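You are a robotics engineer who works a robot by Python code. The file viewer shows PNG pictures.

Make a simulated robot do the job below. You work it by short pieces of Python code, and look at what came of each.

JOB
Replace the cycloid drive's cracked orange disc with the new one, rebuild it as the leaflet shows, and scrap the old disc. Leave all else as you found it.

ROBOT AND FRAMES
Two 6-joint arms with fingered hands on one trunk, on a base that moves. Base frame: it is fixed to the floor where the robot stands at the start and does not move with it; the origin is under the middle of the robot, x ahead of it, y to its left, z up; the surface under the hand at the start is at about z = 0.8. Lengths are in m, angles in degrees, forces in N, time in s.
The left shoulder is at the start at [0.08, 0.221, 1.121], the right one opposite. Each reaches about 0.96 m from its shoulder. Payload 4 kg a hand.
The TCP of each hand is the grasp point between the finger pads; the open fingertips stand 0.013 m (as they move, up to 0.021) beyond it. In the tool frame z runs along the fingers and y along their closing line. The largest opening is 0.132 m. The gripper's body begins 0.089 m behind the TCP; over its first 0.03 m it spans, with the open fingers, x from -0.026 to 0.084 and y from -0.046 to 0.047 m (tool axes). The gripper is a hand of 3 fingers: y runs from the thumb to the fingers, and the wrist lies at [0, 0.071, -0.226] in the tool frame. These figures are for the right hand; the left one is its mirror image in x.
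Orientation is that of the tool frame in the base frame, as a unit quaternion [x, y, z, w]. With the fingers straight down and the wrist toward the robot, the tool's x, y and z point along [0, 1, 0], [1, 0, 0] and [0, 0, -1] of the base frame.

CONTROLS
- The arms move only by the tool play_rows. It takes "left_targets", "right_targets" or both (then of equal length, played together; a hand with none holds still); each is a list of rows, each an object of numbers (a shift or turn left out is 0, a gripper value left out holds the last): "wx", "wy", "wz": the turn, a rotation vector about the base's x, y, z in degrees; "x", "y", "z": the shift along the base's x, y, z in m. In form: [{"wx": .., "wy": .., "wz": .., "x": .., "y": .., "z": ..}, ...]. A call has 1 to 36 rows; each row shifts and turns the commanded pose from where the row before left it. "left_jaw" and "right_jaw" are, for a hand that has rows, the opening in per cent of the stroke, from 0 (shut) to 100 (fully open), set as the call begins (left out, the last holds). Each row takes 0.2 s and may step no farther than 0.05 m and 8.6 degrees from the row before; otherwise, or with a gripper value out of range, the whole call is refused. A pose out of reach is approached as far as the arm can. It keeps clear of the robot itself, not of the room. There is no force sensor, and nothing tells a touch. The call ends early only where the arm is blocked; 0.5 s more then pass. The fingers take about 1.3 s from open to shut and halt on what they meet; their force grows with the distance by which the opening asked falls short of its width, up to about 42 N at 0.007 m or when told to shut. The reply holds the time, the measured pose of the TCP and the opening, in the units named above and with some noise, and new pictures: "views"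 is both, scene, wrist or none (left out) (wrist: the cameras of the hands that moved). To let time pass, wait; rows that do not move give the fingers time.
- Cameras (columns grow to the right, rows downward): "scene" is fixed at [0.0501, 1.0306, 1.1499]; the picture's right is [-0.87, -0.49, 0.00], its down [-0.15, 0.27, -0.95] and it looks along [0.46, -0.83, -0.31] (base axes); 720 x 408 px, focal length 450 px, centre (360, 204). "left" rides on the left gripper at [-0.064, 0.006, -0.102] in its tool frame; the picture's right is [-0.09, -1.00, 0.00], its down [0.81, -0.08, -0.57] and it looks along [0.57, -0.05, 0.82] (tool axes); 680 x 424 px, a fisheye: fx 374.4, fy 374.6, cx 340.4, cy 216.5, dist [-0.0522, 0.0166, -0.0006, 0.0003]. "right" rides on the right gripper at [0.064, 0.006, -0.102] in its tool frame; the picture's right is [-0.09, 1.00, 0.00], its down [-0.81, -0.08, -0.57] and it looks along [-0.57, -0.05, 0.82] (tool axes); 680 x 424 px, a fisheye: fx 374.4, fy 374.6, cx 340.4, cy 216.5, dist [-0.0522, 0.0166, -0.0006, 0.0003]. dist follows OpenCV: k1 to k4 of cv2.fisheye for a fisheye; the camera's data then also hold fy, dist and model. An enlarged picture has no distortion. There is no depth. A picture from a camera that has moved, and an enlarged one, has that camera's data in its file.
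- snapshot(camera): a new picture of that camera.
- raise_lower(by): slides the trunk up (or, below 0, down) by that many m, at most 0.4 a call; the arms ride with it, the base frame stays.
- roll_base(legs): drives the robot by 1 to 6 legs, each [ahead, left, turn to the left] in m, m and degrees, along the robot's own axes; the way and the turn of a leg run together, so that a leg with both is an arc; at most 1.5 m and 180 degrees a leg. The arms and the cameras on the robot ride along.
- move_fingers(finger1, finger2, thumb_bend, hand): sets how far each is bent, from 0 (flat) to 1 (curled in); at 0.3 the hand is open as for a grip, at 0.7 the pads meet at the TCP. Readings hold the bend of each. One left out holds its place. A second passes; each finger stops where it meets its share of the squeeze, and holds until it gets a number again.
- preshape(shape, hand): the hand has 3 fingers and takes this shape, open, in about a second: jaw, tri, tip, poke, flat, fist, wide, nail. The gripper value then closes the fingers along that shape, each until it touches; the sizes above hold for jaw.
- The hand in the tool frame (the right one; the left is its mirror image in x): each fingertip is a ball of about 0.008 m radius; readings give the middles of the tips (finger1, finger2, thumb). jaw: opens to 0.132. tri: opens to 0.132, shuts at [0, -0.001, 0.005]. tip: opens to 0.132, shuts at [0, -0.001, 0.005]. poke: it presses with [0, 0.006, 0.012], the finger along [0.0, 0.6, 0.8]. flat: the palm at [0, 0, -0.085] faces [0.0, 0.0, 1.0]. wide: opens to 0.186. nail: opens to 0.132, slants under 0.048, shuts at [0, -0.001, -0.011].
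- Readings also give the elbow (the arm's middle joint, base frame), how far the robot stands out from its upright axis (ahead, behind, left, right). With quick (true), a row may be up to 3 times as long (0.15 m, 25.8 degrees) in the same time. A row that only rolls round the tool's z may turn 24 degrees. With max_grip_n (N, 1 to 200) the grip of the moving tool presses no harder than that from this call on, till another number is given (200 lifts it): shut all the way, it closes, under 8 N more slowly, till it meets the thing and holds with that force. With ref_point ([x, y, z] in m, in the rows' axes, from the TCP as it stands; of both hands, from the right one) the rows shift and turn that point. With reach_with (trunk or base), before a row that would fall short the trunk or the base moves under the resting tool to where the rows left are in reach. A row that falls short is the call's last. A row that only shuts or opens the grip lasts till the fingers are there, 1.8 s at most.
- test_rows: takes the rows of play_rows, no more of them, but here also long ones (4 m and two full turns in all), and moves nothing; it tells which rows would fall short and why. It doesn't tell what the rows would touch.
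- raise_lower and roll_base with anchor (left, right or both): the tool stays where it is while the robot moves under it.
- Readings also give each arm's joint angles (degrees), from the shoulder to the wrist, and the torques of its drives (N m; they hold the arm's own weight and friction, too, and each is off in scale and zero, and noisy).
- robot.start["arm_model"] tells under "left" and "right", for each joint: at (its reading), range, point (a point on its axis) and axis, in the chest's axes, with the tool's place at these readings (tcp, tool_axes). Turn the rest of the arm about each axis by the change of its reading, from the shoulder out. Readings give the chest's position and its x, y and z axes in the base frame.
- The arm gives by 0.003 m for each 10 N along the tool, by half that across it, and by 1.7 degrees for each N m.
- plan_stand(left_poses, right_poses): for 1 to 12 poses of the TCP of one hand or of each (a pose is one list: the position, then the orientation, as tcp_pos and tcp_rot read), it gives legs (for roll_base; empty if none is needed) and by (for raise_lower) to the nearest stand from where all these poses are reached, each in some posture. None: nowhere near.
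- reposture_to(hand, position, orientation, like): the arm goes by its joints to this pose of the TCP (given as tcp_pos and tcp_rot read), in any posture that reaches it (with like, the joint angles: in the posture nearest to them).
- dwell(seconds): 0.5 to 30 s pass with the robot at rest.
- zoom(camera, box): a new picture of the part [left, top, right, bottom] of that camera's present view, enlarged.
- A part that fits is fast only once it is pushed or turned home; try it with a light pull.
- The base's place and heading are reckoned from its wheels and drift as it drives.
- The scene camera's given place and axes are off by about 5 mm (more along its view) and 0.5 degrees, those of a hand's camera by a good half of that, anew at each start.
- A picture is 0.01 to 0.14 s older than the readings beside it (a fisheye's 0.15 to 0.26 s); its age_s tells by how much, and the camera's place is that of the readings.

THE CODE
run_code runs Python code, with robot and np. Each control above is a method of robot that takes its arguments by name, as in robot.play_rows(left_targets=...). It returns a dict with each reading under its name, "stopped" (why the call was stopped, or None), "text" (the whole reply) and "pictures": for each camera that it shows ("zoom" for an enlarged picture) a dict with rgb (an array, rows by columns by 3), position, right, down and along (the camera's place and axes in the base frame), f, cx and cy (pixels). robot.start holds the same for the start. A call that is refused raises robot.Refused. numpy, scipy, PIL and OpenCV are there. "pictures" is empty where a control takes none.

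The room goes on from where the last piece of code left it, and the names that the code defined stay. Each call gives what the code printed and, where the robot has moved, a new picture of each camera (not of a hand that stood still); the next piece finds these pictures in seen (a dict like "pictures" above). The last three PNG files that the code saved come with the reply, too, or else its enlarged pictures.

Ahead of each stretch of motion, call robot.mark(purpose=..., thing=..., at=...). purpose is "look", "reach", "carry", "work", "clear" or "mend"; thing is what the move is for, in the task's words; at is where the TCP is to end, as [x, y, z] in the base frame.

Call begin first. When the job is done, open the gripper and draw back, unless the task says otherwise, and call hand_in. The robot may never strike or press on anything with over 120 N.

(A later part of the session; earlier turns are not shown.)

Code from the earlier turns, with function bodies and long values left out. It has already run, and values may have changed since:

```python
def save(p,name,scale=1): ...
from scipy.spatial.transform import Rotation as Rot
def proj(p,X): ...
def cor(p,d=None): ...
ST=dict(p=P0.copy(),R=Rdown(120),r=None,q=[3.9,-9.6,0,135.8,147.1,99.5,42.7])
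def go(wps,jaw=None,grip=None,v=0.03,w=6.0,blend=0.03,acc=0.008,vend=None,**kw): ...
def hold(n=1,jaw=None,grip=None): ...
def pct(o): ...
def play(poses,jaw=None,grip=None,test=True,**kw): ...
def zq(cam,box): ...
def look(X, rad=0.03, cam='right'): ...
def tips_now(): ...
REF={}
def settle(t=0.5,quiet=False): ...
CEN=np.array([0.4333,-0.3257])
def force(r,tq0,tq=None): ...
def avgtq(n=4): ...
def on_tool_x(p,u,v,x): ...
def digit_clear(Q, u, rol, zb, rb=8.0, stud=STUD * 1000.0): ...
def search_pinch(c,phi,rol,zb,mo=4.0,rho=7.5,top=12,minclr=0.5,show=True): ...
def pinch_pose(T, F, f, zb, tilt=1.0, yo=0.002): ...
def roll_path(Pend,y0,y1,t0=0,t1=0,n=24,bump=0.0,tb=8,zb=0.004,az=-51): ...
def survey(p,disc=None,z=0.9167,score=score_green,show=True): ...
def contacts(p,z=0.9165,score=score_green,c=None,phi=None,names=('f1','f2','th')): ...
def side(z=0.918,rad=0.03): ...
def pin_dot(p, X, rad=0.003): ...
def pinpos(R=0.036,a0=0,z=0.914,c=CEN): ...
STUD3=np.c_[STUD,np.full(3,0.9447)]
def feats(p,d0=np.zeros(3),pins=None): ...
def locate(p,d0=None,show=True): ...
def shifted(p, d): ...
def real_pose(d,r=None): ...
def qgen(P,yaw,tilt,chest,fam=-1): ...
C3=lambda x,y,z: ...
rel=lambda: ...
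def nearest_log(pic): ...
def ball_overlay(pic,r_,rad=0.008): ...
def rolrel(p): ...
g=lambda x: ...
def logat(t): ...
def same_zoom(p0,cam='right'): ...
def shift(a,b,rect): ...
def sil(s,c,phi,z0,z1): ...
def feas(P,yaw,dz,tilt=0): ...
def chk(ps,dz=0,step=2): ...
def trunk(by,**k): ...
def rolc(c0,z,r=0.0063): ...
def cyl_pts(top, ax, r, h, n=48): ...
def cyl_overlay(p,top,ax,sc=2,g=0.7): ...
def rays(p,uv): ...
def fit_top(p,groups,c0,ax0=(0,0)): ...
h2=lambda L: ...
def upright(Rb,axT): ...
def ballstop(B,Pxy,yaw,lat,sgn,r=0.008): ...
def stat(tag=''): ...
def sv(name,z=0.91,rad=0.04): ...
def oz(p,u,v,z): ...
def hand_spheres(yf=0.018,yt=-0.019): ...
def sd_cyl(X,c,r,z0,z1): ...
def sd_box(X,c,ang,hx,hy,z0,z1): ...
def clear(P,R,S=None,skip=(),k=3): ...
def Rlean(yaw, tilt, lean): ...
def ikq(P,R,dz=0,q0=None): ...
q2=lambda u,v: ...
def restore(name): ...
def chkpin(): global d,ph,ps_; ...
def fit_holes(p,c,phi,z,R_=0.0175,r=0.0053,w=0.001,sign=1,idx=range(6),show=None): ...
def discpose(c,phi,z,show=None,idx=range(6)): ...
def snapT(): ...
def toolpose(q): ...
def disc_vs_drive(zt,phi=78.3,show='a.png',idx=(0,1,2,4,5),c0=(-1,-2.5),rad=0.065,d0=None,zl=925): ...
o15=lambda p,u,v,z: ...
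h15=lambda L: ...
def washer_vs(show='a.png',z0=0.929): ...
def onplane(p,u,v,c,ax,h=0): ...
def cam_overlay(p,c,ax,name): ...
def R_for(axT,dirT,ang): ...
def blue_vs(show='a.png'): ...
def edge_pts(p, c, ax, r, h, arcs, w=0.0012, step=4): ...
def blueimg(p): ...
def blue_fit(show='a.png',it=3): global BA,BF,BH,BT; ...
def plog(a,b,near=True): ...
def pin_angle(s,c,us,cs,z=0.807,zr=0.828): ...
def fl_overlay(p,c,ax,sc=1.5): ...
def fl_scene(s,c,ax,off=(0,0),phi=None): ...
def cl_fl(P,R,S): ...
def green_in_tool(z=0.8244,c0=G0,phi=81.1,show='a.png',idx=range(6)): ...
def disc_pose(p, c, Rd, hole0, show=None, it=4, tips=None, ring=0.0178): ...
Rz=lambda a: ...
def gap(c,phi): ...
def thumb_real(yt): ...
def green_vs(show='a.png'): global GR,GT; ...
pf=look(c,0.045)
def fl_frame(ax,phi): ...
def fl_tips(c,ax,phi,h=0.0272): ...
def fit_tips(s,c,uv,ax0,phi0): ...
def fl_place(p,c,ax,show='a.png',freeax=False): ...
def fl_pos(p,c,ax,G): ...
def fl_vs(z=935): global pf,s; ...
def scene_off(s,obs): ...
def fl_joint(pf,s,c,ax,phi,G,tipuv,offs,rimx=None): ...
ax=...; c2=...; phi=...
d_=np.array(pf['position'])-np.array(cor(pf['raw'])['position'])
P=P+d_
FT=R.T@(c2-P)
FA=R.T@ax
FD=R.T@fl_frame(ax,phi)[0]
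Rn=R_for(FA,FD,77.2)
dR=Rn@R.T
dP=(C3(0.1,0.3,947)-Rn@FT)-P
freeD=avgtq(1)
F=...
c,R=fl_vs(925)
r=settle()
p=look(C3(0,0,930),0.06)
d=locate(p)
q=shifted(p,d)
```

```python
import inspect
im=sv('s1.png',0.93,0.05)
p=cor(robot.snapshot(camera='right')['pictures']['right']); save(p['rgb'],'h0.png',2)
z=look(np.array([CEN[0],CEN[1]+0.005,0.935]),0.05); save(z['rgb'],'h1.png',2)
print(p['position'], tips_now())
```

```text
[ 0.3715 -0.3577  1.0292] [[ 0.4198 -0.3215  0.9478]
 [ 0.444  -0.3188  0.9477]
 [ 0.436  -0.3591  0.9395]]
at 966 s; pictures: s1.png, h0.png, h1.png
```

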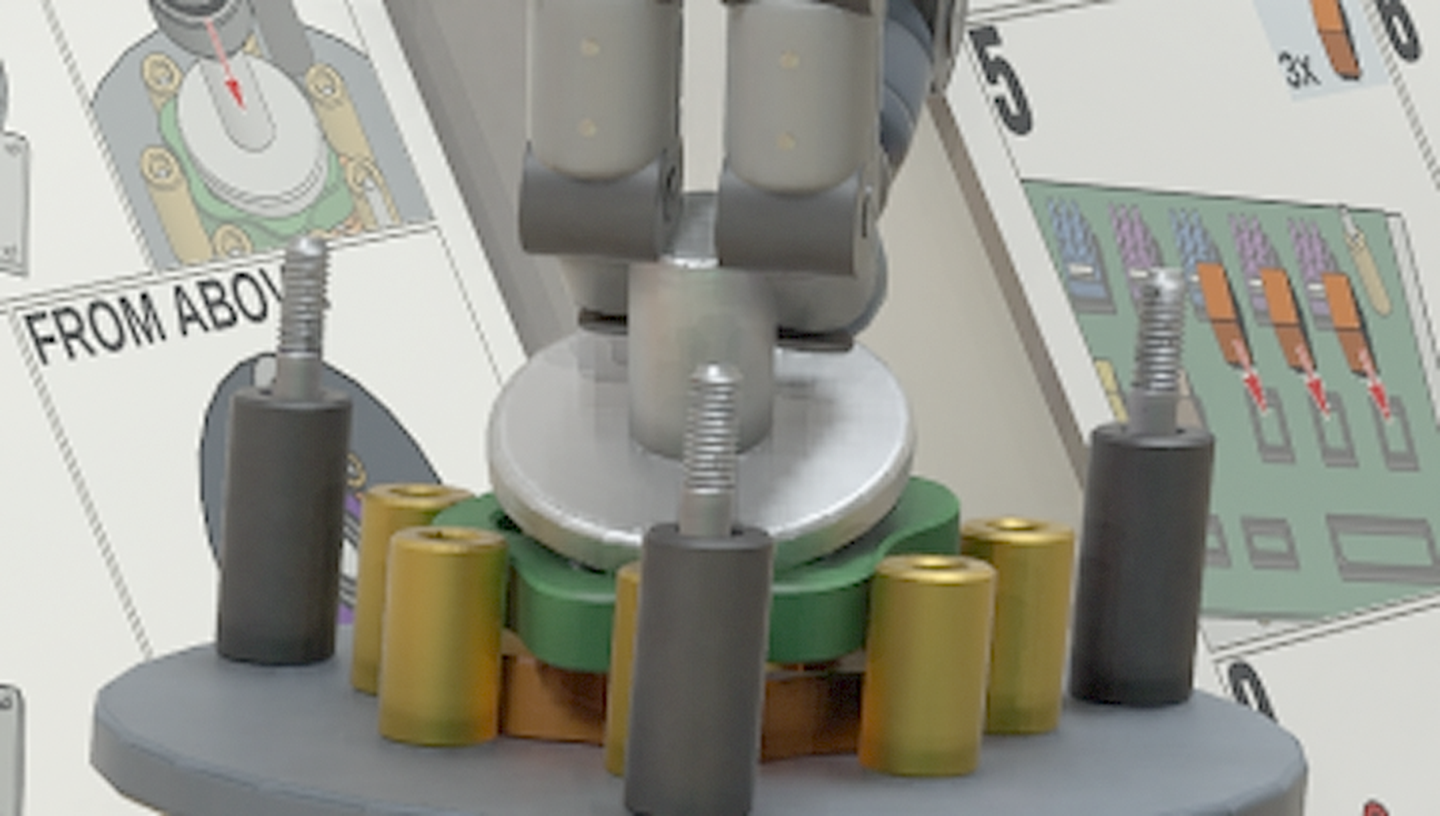

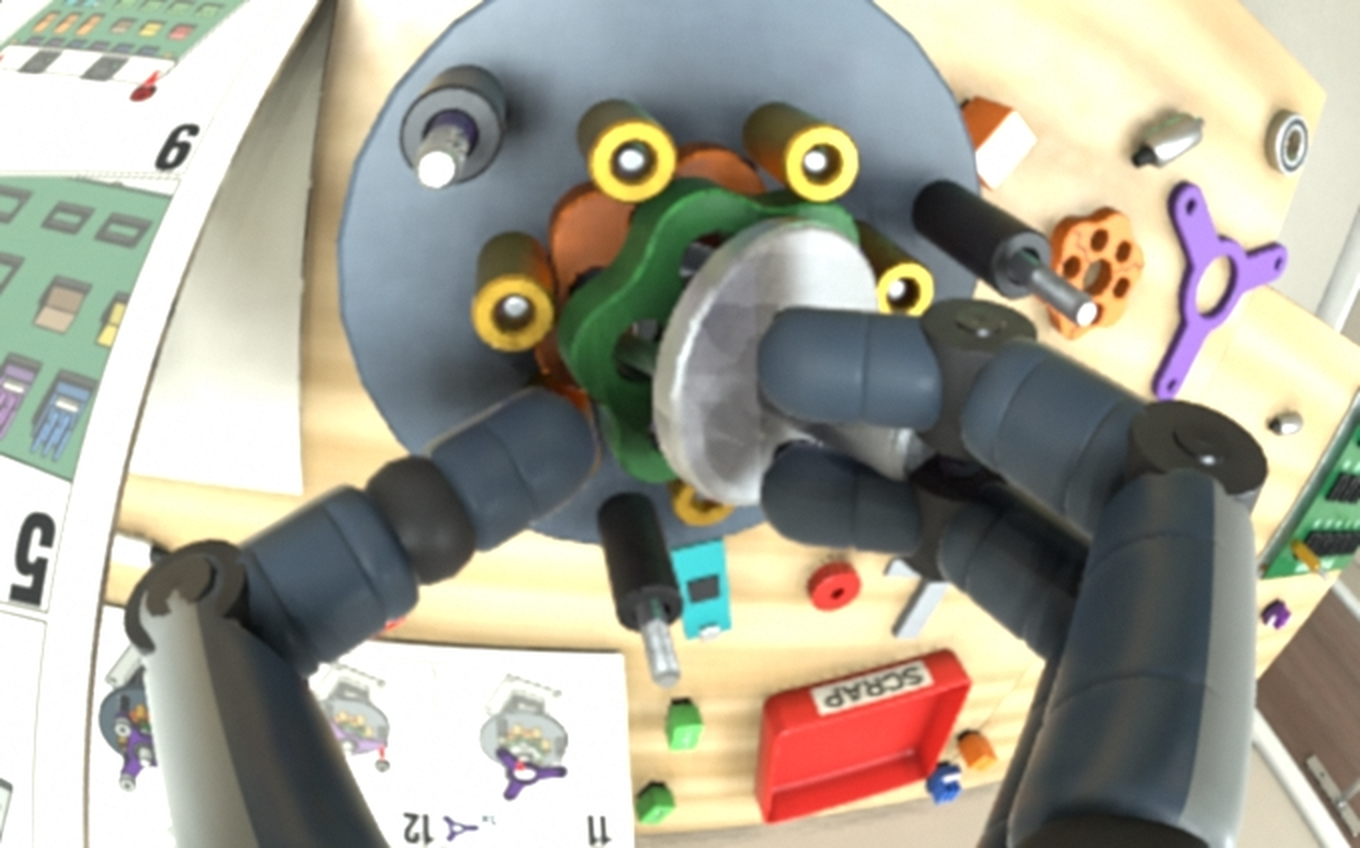

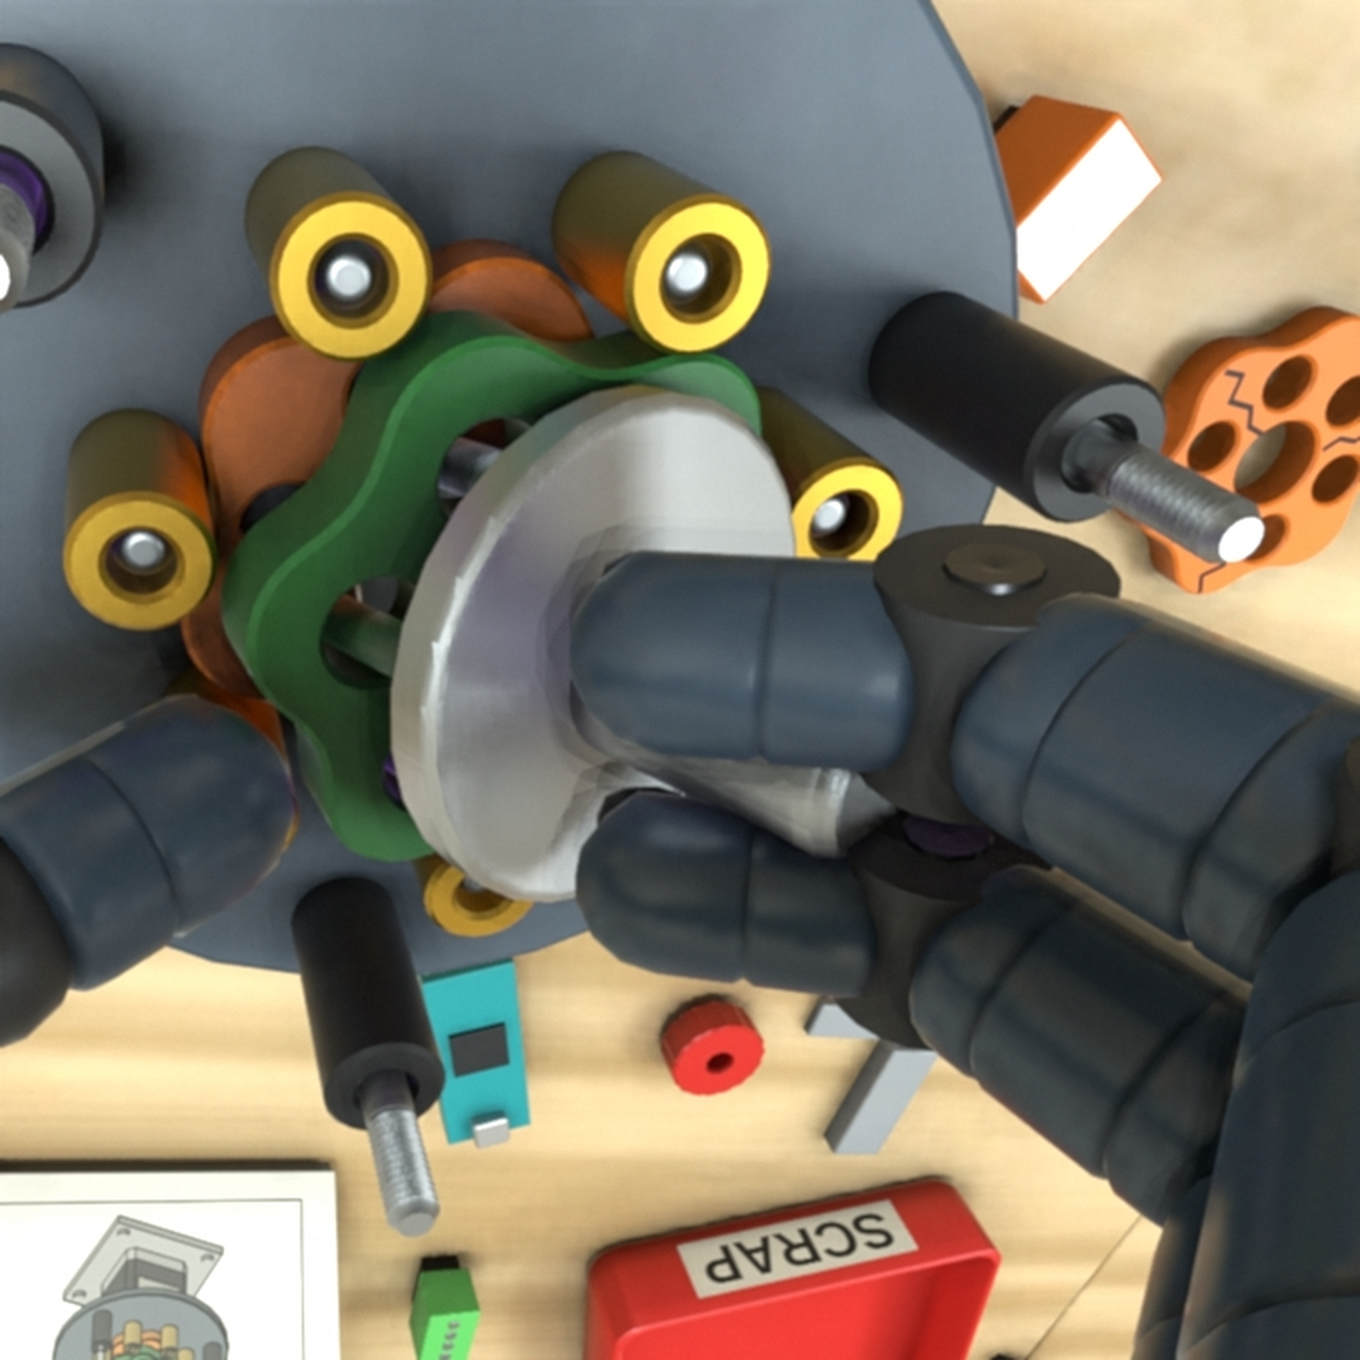

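```python
p0=ST['p'].copy(); R0=ST['R'].copy()
tgt=p0+np.array([0.0008,-0.0165,0.0085])
robot.mark(purpose='mend',thing='output flange',at=[float(x) for x in tgt+[0,-0.008,0.012]])
ps=[(p0+(tgt-p0)*k/6,R0) for k in range(1,7)]
r=play(ps)
print(force(r,freeD))
im=sv('s1.png',0.93,0.05)
z=look(np.array([CEN[0],CEN[1],0.93]),0.05); save(z['rgb'],'h1.png',1.5)
print(tips_now())
```

```text
t 968.3 stop None pos [ 0.4334 -0.3458  0.9352] err mm [-1.8 -4.3 -0.1] rot err [ 0.19 -0.36 -0.39] open 0.0266 bend [0.63, 0.63, 0.48] 
   q [51.3, 29.7, 0.0, 66.9, -14.9, -73.5, -145.6] tq [-1.59, 13.16, 1.26, 7.05, 0.14, -0.52, 0.04] chz 1.4766 
   tips [[0.0122, 0.0261, -0.0081], [-0.0126, 0.026, -0.008], [-0.0002, -0.021, -0.0112]]
(array([ 1.2, -4.3,  0.9]), array([-0.57,  0.28, -0.19, -0.14, -0.02,  0.04]))
[[ 0.419  -0.3233  0.9488]
 [ 0.4437 -0.3211  0.9487]
 [ 0.4357 -0.3686  0.9415]]
at 968 s; pictures: scene, right, s1.png, h1.png
```

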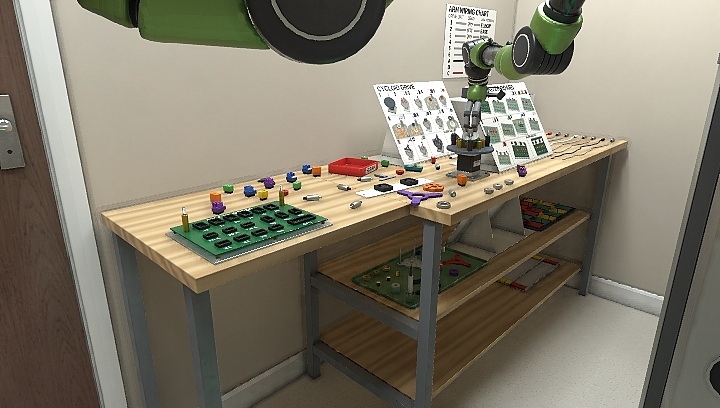

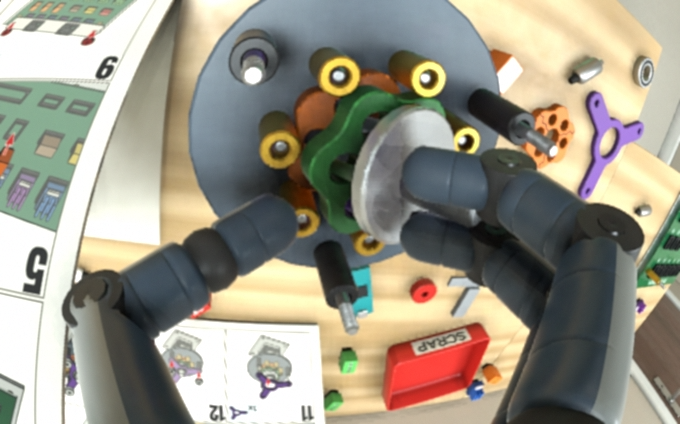

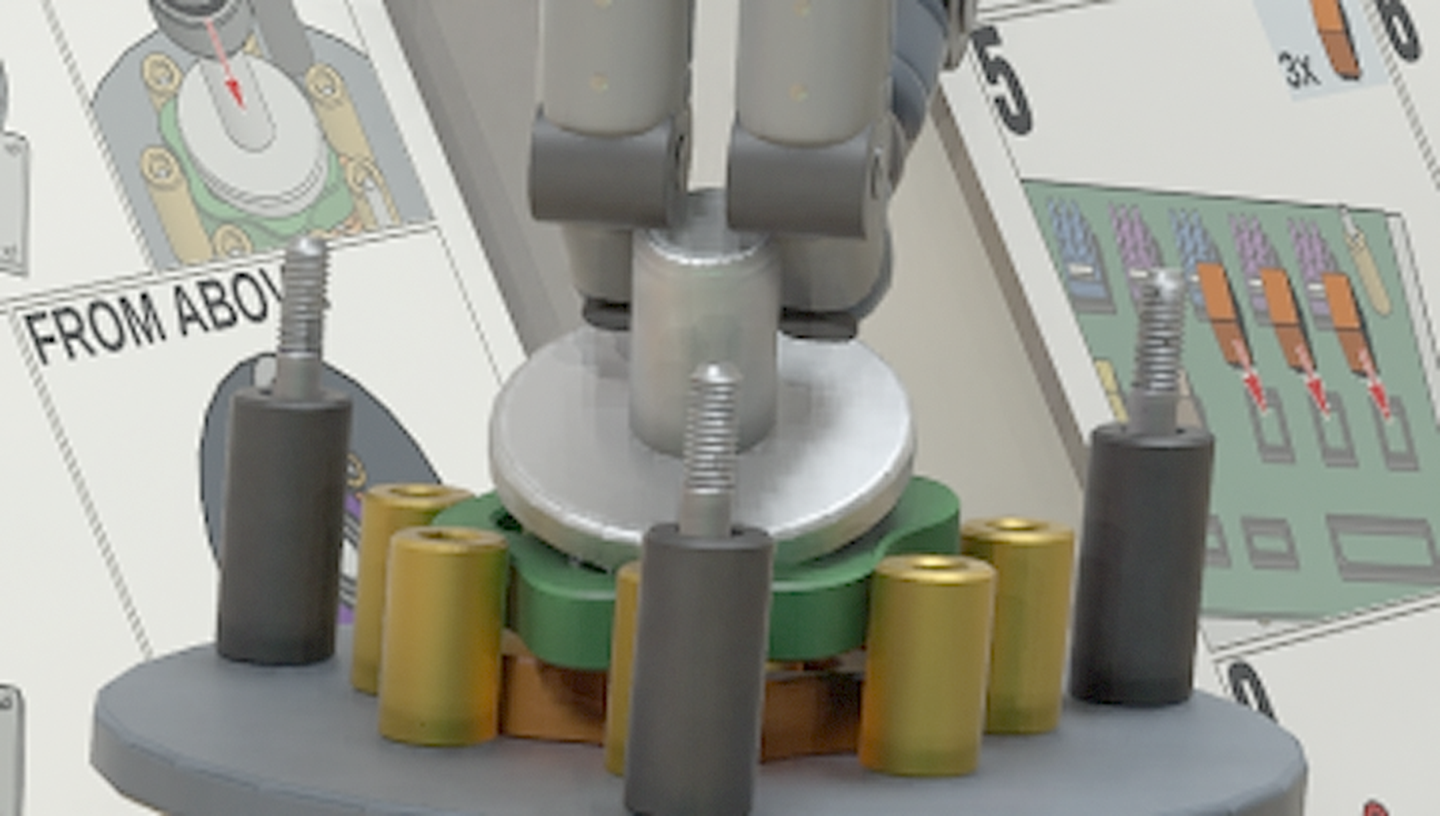

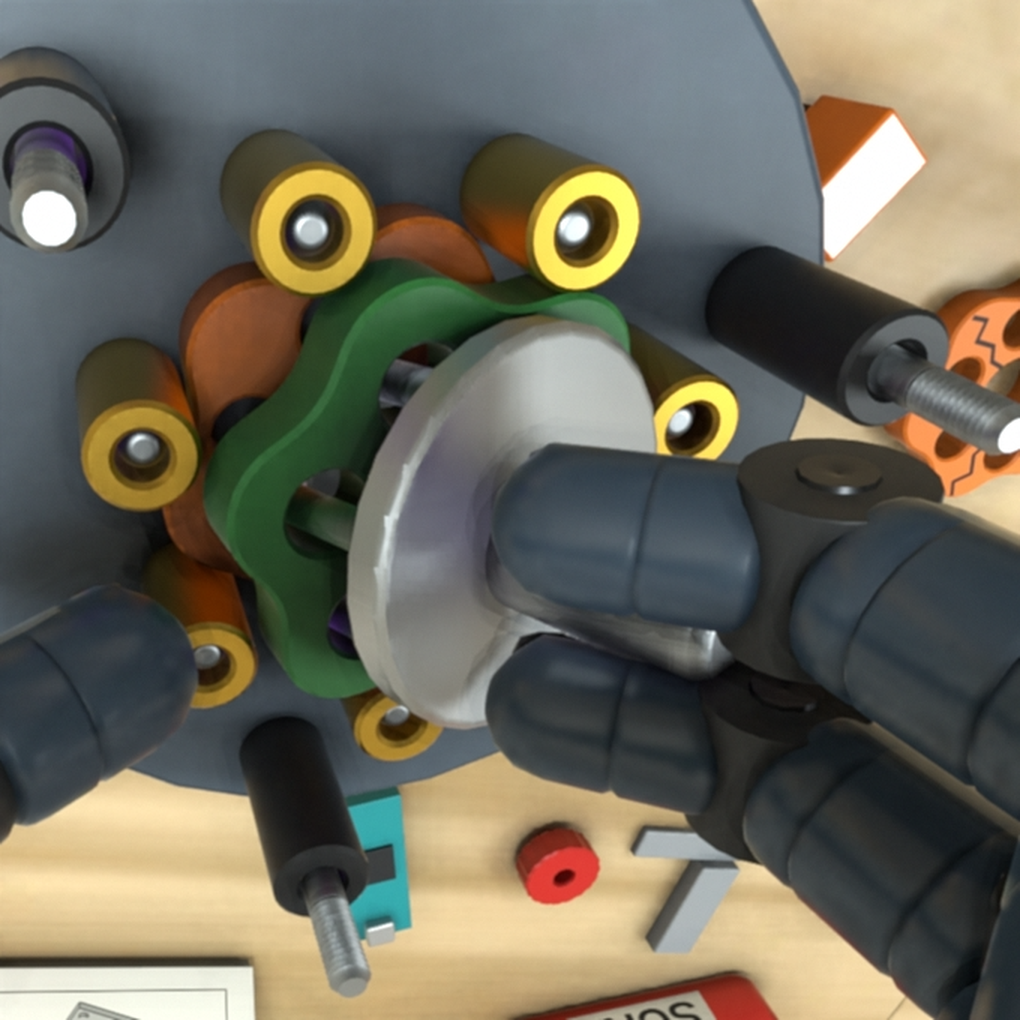

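```python
p0=ST['p'].copy()
tgt=p0+np.array([0.001,-0.010,0.005])
ps=[(p0+(tgt-p0)*k/5,R0) for k in range(1,6)]
r=play(ps)
print(force(r,freeD))
im=sv('s1.png',0.93,0.05)
z=look(np.array([CEN[0],CEN[1],0.93]),0.05); save(z['rgb'],'h1.png',1.5)
print(tips_now())
```

```text
t 969.8 stop None pos [ 0.4349 -0.3542  0.9394] err mm [-1.3 -2.7 -0.9] rot err [ 0.06 -0.04 -0.24] open 0.0236 bend [0.68, 0.68, 0.48] 
   q [51.8, 31.1, 0.0, 65.3, -14.9, -73.2, -146.1] tq [0.2, 15.81, 1.65, 8.48, -0.33, 0.62, 0.1] chz 1.4763 
   tips [[0.0112, 0.0196, -0.0109], [-0.0121, 0.0209, -0.0109], [-0.0002, -0.021, -0.0112]]
(array([0. , 1. , 0.5]), array([-0.1 ,  0.07, -0.05, -0.05, -0.02,  0.04]))
[[ 0.4222 -0.3386  0.9543]
 [ 0.4453 -0.3351  0.9546]
 [ 0.4373 -0.377   0.9458]]
at 970 s; pictures: scene, right, s1.png, h1.png
```

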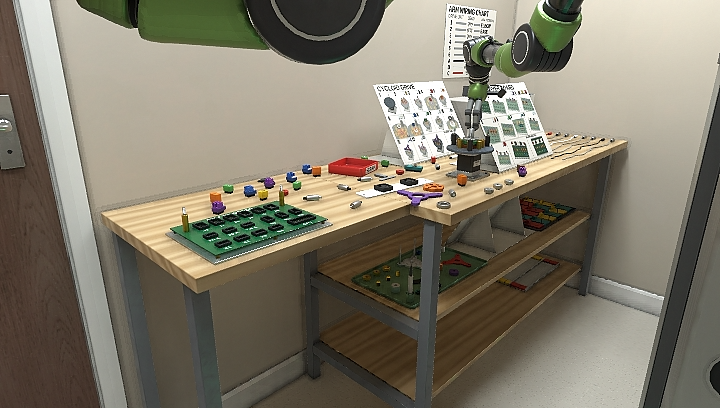

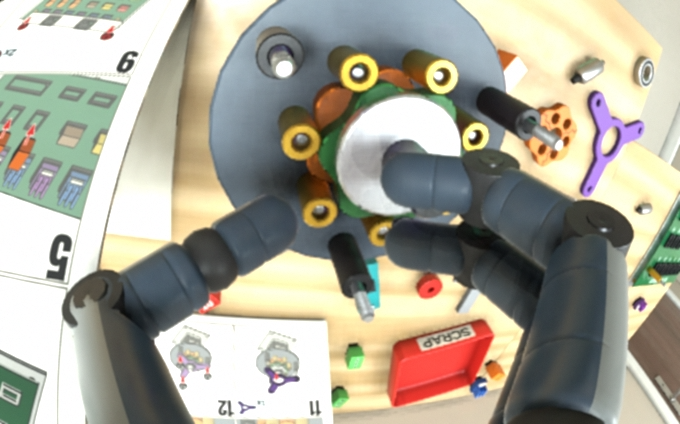

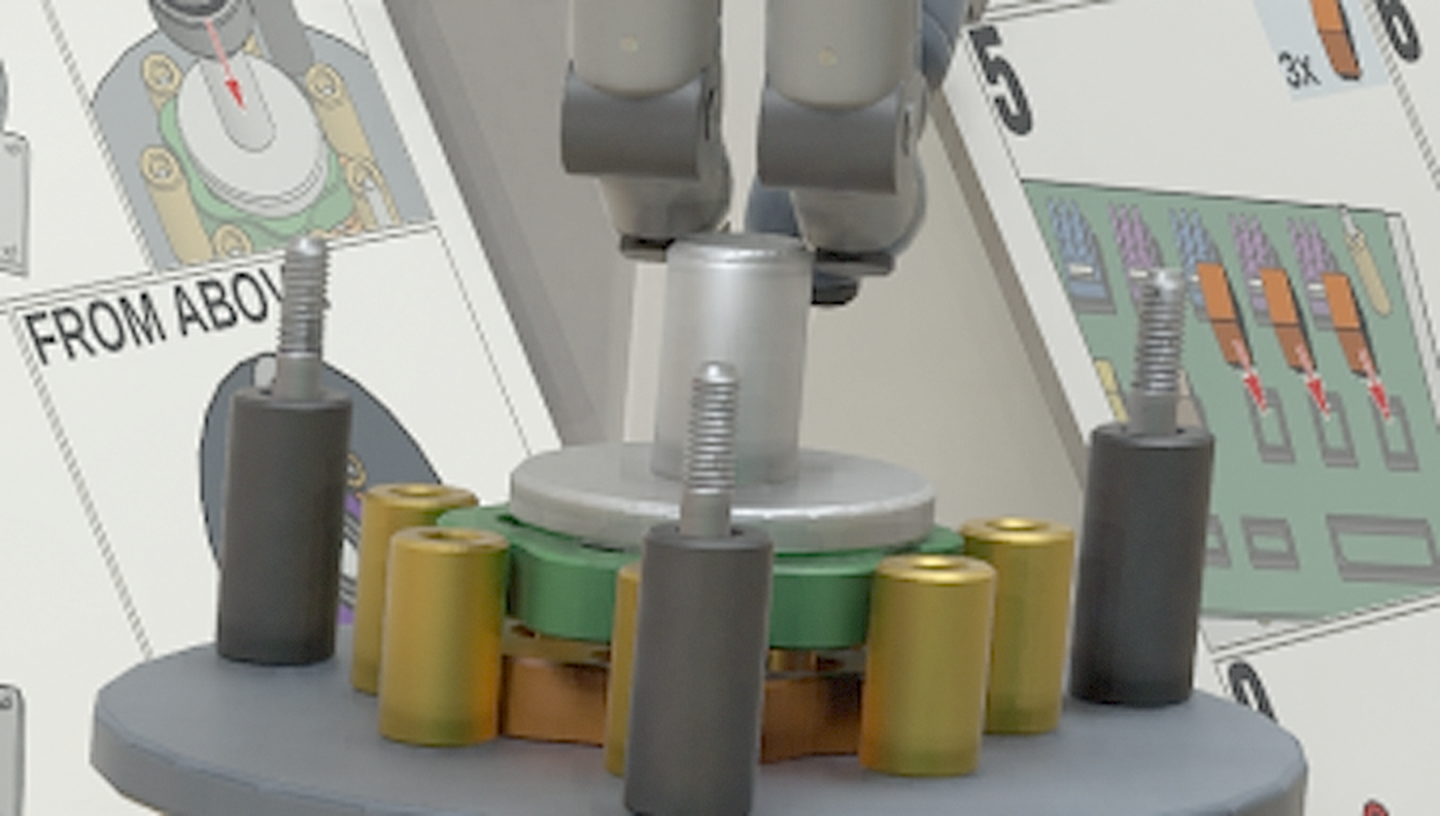

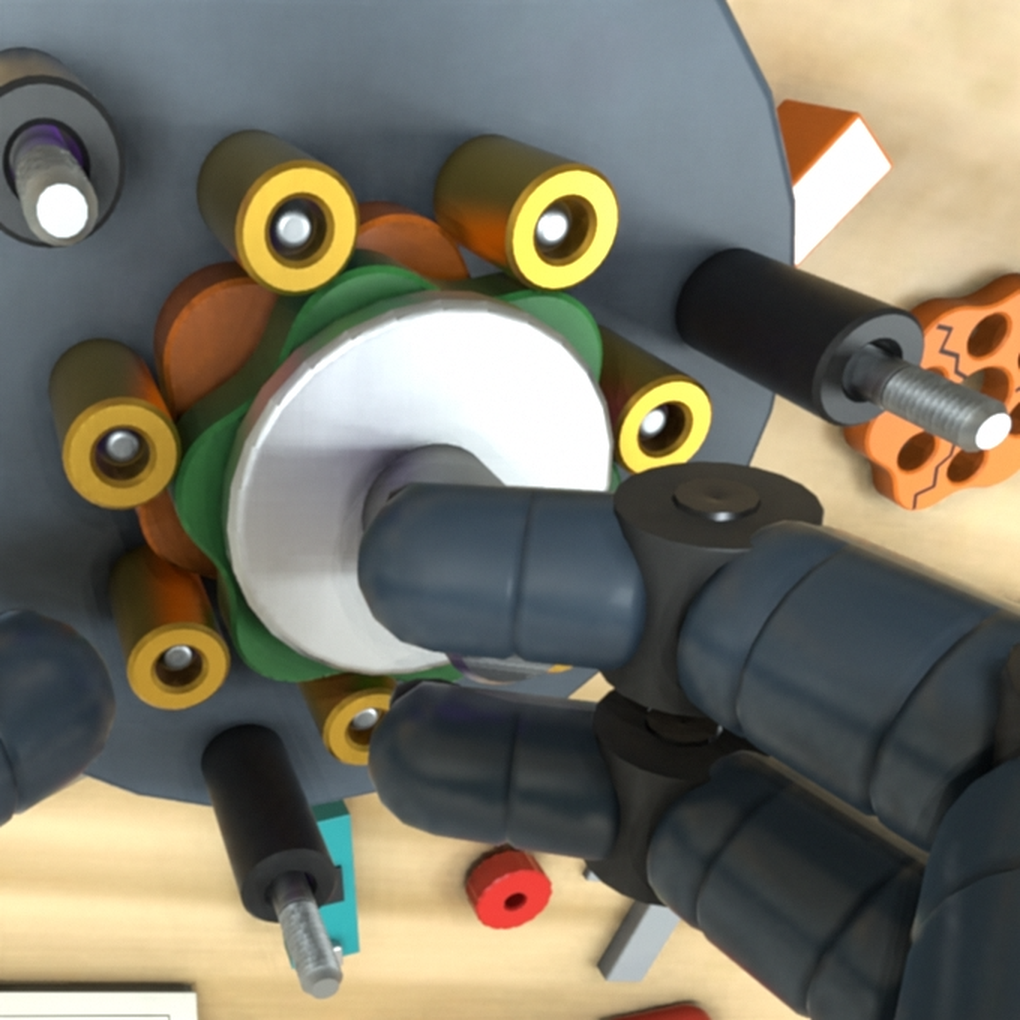

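```python
def desc(x,d=0):
    if isinstance(x,dict): return {k:(desc(v,d+1) if k!='raw' else '..') for k,v in x.items()} if 'rgb' not in x else 'pic%s'%(x['rgb'].shape,)+str(np.round(x['position'],3))
    if isinstance(x,(list,tuple)): return [desc(v,d+1) for v in x] if len(x)<8 else 'len%d'%len(x)
    if isinstance(x,np.ndarray): return x.round(4).tolist() if x.size<10 else x.shape
    return x if not isinstance(x,str) else x[:30]
for k in ['flange','flange_seated','flange2','bearing','bearing_held','spider','nA']: print(k,desc(REF[k]))
s=look(C3(0,0,920),0.04,'scene')
save(fl_scene(s,np.r_[CEN,0.9233],np.array([0,0,-1.])),'a.png')
print(proj(s,np.array(STUD3))*2+0.5)
```

```text
flange {'pose': [[0.4347, -0.3302, 0.9473], [[-0.9666, -0.2556, -0.0161], [-0.2561, 0.9655, 0.0463], [0.0037, 0.0489, -0.9988]]], 'pic': 'pic(680, 680, 3)[ 0.374 -0.346  1.046]', 'r': {'stopped': None, 'text': 'clock: 371.0\nleft_tcp_pos: [0.', 'clock': 371.0, 'left_tcp_pos': [0.5367, 1.0209, 1.1822], 'left_tcp_rot': [0.688, 0.682, 0.247, -0.003], 'left_opening': 0.132, 'left_shape': 'jaw', 'left_bend': [0.3, 0.3, 0.3], 'left_fingertips': [[-0.0122, 0.0736, 0.0047], [0.0121, 0.0739, 0.0048], [-0.0004, -0.0745, 0.0034]], 'left_joint angles': [41.0, 36.6, 0.0, 76.3, -30.0, -113.7, -46.0], 'left_joint torques': [-0.46, 20.26, 0.64, 7.12, -0.14, -0.05, -0.1], 'left_elbow': [0.2751, 0.7239, 1.3073], 'right_tcp_pos': [0.4347, -0.3302, 0.9473], 'right_tcp_rot': [-0.129, 0.991, 0.024, -0.005], 'right_opening': 0.0078, 'right_shape': 'jaw', 'right_bend': [0.68, 0.71, 0.68], 'right_fingertips': [[0.0121, 0.0112, 0.0054], [-0.0122, 0.0076, 0.0037], [-0.0001, -0.01, 0.0032]], 'right_joint angles': [48.7, 23.0, 0.0, 60.2, -20.1, -50.7, -145.7], 'right_joint torques': [-0.83, 12.91, 1.35, 7.27, 0.24, 0.28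, 0.31], 'right_elbow': [0.1957, -0.0196, 1.2552], 'trunk travel left (down, up)': [-0.838, 0.002], 'robot x, y, heading': [-0.0002, 0.3374, -0.5], 'stands out': [0.616, 0.29, 0.705, 0.727], 'chest position': [0.0029, 0.3375, 1.5858], 'chest axes': [[1.0, -0.0056, -0.0023], [0.0056, 1.0, -0.0001], [0.0023, 0.0, 1.0]], 'pictures': {}}, 'cmd': [[0.434, -0.331, 0.9475], [[-0.9659, -0.2585, -0.0135], [-0.2588, 0.9646, 0.0506], [-0.0, 0.0523, -0.9986]]]}
flange_seated {'pose': [[0.4329, -0.3309, 0.938], [[-1.0, 0.002, 0.002], [0.002, 1.0, 0.002], [-0.002, 0.002, -1.0]]], 'pic': 'pic(680, 680, 3)[ 0.37  -0.323  1.039]', 'scene': 'pic(408, 720, 3)[0.054 1.04  1.153]'}
flange2 {'cmd': [[0.3596, -0.0647, 0.8325], [[-0.9848, -0.1721, -0.0217], [-0.1733, 0.9704, 0.1682], [-0.0079, 0.1694, -0.9855]]], 'pose': [[0.3565, -0.0664, 0.8325], [[-0.9852, -0.1707, -0.0144], [-0.1707, 0.9711, 0.1667], [-0.0144, 0.1667, -0.9859]]], 'ch': 1.5263}
bearing {'pose': [[0.4346, -0.3284, 0.9419], [[-0.9678, -0.2518, -0.0058], [-0.2519, 0.9673, 0.0295], [-0.0018, 0.03, -0.9995]]], 'pic': 'pic(680, 680, 3)[ 0.374 -0.34   1.041]', 'r': {'stopped': None, 'text': 'clock: 387.6\nleft_tcp_pos: [0.', 'clock': 387.6, 'left_tcp_pos': [0.5354, 1.0231, 1.1822], 'left_tcp_rot': [0.687, 0.683, 0.247, -0.003], 'left_opening': 0.132, 'left_shape': 'jaw', 'left_bend': [0.3, 0.3, 0.3], 'left_fingertips': [[-0.0122, 0.0736, 0.0047], [0.0121, 0.0739, 0.0048], [-0.0004, -0.0745, 0.0034]], 'left_joint angles': [41.0, 36.6, 0.0, 76.2, -30.0, -113.7, -45.9], 'left_joint torques': [-0.01, 20.39, 1.01, 6.08, -0.14, 0.09, -0.12], 'left_elbow': [0.2738, 0.7228, 1.307], 'right_tcp_pos': [0.4346, -0.3284, 0.9419], 'right_tcp_rot': [-0.127, 0.992, 0.015, -0.001], 'right_opening': 0.0233, 'right_shape': 'jaw', 'right_bend': [0.64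, 0.64, 0.64], 'right_fingertips': [[0.0122, 0.0194, 0.0037], [-0.0117, 0.0186, 0.0034], [0.0003, -0.0154, 0.0025]], 'right_joint angles': [48.5, 22.5, 0.0, 59.6, -21.2, -48.9, -144.1], 'right_joint torques': [-0.54, 6.72, 1.41, 2.56, 0.21, -0.2, 0.14], 'right_elbow': [0.1961, -0.015, 1.2536], 'trunk travel left (down, up)': [-0.838, 0.002], 'robot x, y, heading': [-0.0002, 0.3375, -0.5], 'stands out': [0.615, 0.29, 0.707, 0.727], 'chest position': [0.0025, 0.3401, 1.5859], 'chest axes': [[1.0, -0.0054, -0.0016], [0.0054, 1.0, -0.0015], [0.0016, 0.0015, 1.0]], 'pictures': {}}, 'cmd': [[0.4334, -0.3279, 0.937], [[-0.9659, -0.2587, -0.009], [-0.2588, 0.9653, 0.0337], [0.0, 0.0349, -0.9994]]]}
bearing_held {'pose': [[0.4325, -0.3256, 0.9637], [[-0.955, 0.2965, 0.0017], [0.2965, 0.955, -0.0023], [-0.0023, -0.0017, -1.0]]], 'pic': 'pic(680, 680, 3)[ 0.374 -0.3    1.063]'}
spider {'pose': [[0.4284, -0.3071, 0.9364], [[-0.9672, -0.2538, 0.004], [-0.2538, 0.9672, 0.0005], [-0.004, -0.0005, -1.0]]], 'pic': 'pic(680, 680, 3)[ 0.367 -0.317  1.036]', 'r': {'stopped': None, 'text': 'clock: 335.6\nleft_tcp_pos: [0.', 'clock': 335.6, 'left_tcp_pos': [0.535, 1.0215, 1.1834], 'left_tcp_rot': [0.687, 0.683, 0.248, -0.003], 'left_opening': 0.132, 'left_shape': 'jaw', 'left_bend': [0.3, 0.3, 0.3], 'left_fingertips': [[-0.0122, 0.0736, 0.0047], [0.0121, 0.0739, 0.0048], [-0.0004, -0.0745, 0.0034]], 'left_joint angles': [41.0, 36.6, 0.0, 76.4, -30.0, -113.8, -46.0], 'left_joint torques': [0.2, 19.39, 1.27, 6.25, -0.08, 0.11, -0.13], 'left_elbow': [0.2743, 0.7249, 1.3065], 'right_tcp_pos': [0.4284, -0.3071, 0.9364], 'right_tcp_rot': [-0.128, 0.992, 0.0, 0.002], 'right_opening': 0.0863, 'right_shape': 'jaw', 'right_bend': [0.43, 0.44, 0.44], 'right_fingertips': [[0.0127, 0.0534, 0.0044], [-0.0122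, 0.05, 0.0044], [0.0002, -0.0516, 0.0039]], 'right_joint angles': [47.0, 17.5, 0.0, 65.9, -23.1, -49.2, -142.1], 'right_joint torques': [0.37, 12.16, 1.63, 8.23, -0.25, 0.46, 0.07], 'right_elbow': [0.177, 0.0073, 1.2417], 'trunk travel left (down, up)': [-0.838, 0.002], 'robot x, y, heading': [-0.0002, 0.3374, -0.5], 'stands out': [0.616, 0.29, 0.705, 0.72], 'chest position': [0.0039, 0.338, 1.5853], 'chest axes': [[1.0, -0.0055, -0.0025], [0.0055, 1.0, -0.0002], [0.0025, 0.0001, 1.0]], 'pictures': {}}}
nA {'cmd': [[0.4218, -0.2708, 0.948], [[-0.6018, -0.7986, 0.0], [-0.7986, 0.6018, 0.0], [-0.0, 0.0, -1.0]]], 'r': {'stopped': None, 'text': 'clock: 15.4\nleft_tcp_pos: [0.5', 'clock': 15.4, 'left_tcp_pos': [0.5326, 0.6865, 1.0664], 'left_tcp_rot': [0.685, 0.685, 0.248, -0.004], 'left_opening': 0.132, 'left_shape': 'jaw', 'left_bend': [0.3, 0.3, 0.3], 'left_fingertips': [[-0.0122, 0.0736, 0.0047], [0.0121, 0.0739, 0.0048], [-0.0004, -0.0745, 0.0034]], 'left_joint angles': [41.0, 36.6, 0.0, 76.2, -30.0, -113.7, -45.9], 'left_joint torques': [0.1, 18.71, 0.61, 6.89, -0.08, 0.1, -0.1], 'left_elbow': [0.2738, 0.3865, 1.1938], 'right_tcp_pos': [0.4228, -0.2712, 0.9479], 'right_tcp_rot': [-0.448, 0.894, -0.002, -0.001], 'right_opening': 0.0189, 'right_shape': 'jaw', 'right_bend': [0.65, 0.65, 0.65], 'right_fingertips': [[0.0115, 0.017, 0.0046], [-0.0119, 0.0169, 0.0047], [-0.0001, -0.0162, 0.0034]], 'right_joint angles': [1.6, -13.7, 0.0, 122.9, 157.4, 75.7, 34.1], 'right_joint torques': [0.54, 2.32, 1.38, 8.78, -0.31, -0.04, 0.03], 'right_elbow': [0.0263, -0.218, 1.0995], "right joints allow a turn about the tool's z of": [60.0, -10.0], 'trunk travel left (down, up)': [-0.723, 0.117], 'robot x, y, heading': [-0.0009, 0.0012, -0.0], 'stands out': [0.616, 0.29, 0.706, 0.344], 'chest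 position': [0.0043, 0.0007, 1.4697], 'chest axes': [[1.0, 0.0, -0.0024], [0.0, 1.0, -0.0009], [0.0024, 0.0009, 1.0]], 'pictures': {}}, 'open': 'pic(680, 680, 3)[ 0.381 -0.316  1.049]', 'shut': 'pic(680, 680, 3)[ 0.382 -0.317  1.048]', 'sc': 'pic(408, 720, 3)[0.053 1.038 1.153]'}
[[ 714.3581  241.6942]
 [ 202.5679   80.7978]
 [1278.453   125.6285]]
at 970 s; pictures: a.png
```

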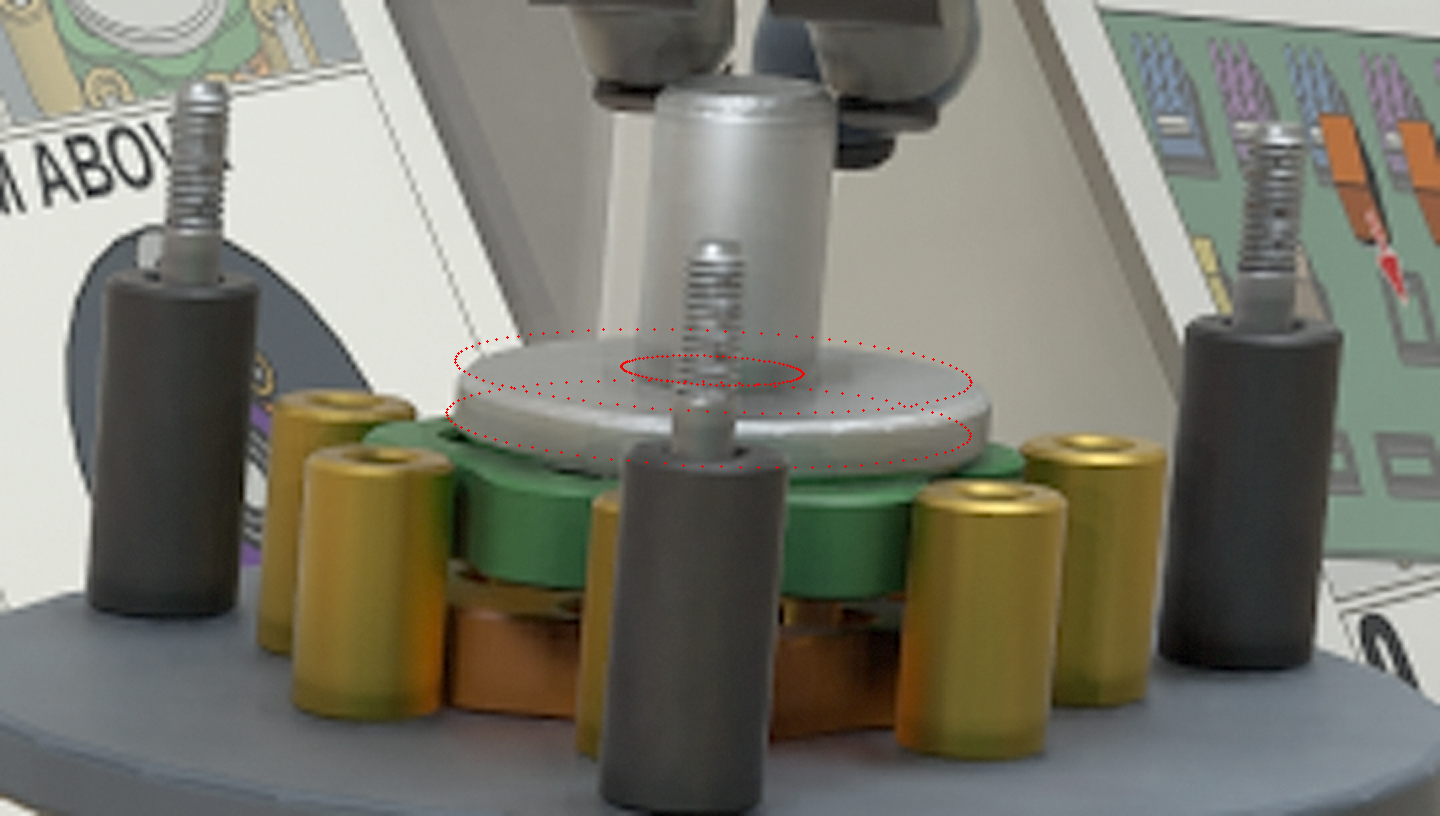

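```python
o=REF['flange_seated']['scene']
print(o['f'],o['cx'],o['cy'],s['f'],s['cx'],s['cy'])
save(fl_scene(o,np.r_[CEN,0.9233],np.array([0,0,-1.])),'b.png')
print(proj(o,np.array(STUD3))*2+0.5)
save(REF['flange_seated']['pic']['rgb'],'c.png',1.5)
```

```text
7193.4 -1416.0 1332.0 7193.4 -1416.0 1252.0
[[ 714.3581  401.6942]
 [ 202.5679  240.7978]
 [1278.453   285.6285]]
at 970 s; pictures: b.png, c.png
```

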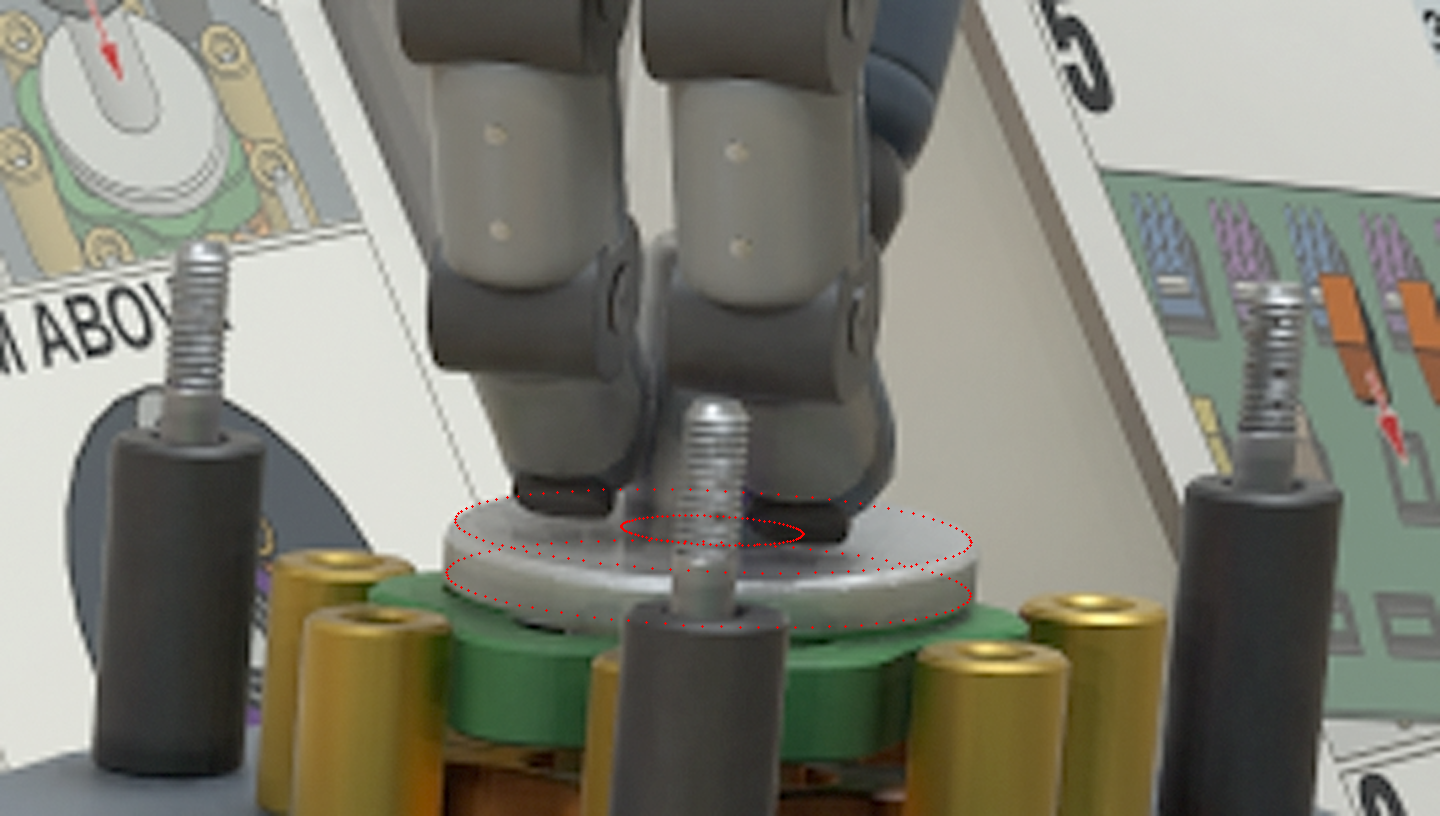

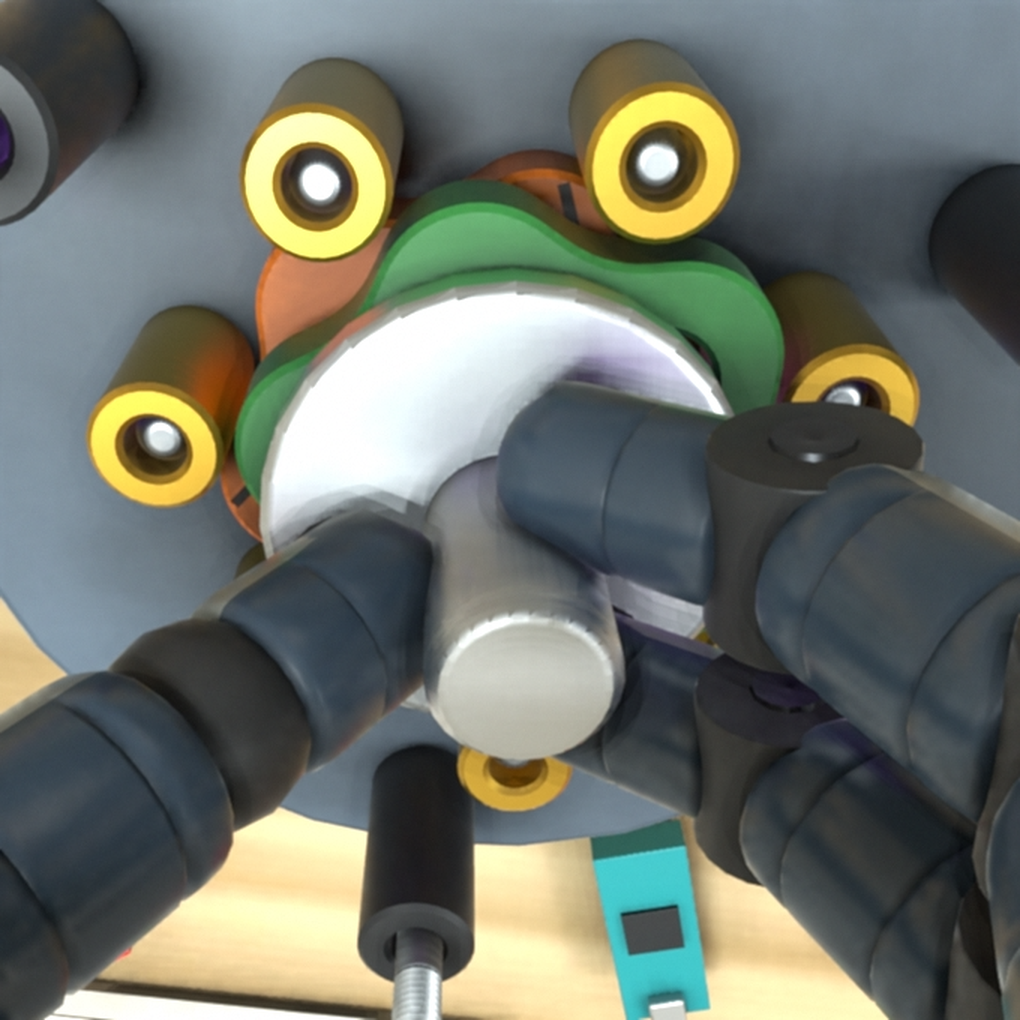

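```python
z=zq('scene',[385,120,465,165]); save(z['rgb'],'a.png',2)
z=zq('scene',[372,80,462,131]); save(z['rgb'],'b.png',2)
p=cor(robot.snapshot(camera='right')['pictures']['right'])
z=zq('right',[150,310,340,424]); save(np.ascontiguousarray(z['rgb'][::-1,::-1]),'c.png',2)
```

```text
at 970 s; pictures: a.png, b.png, c.png
```

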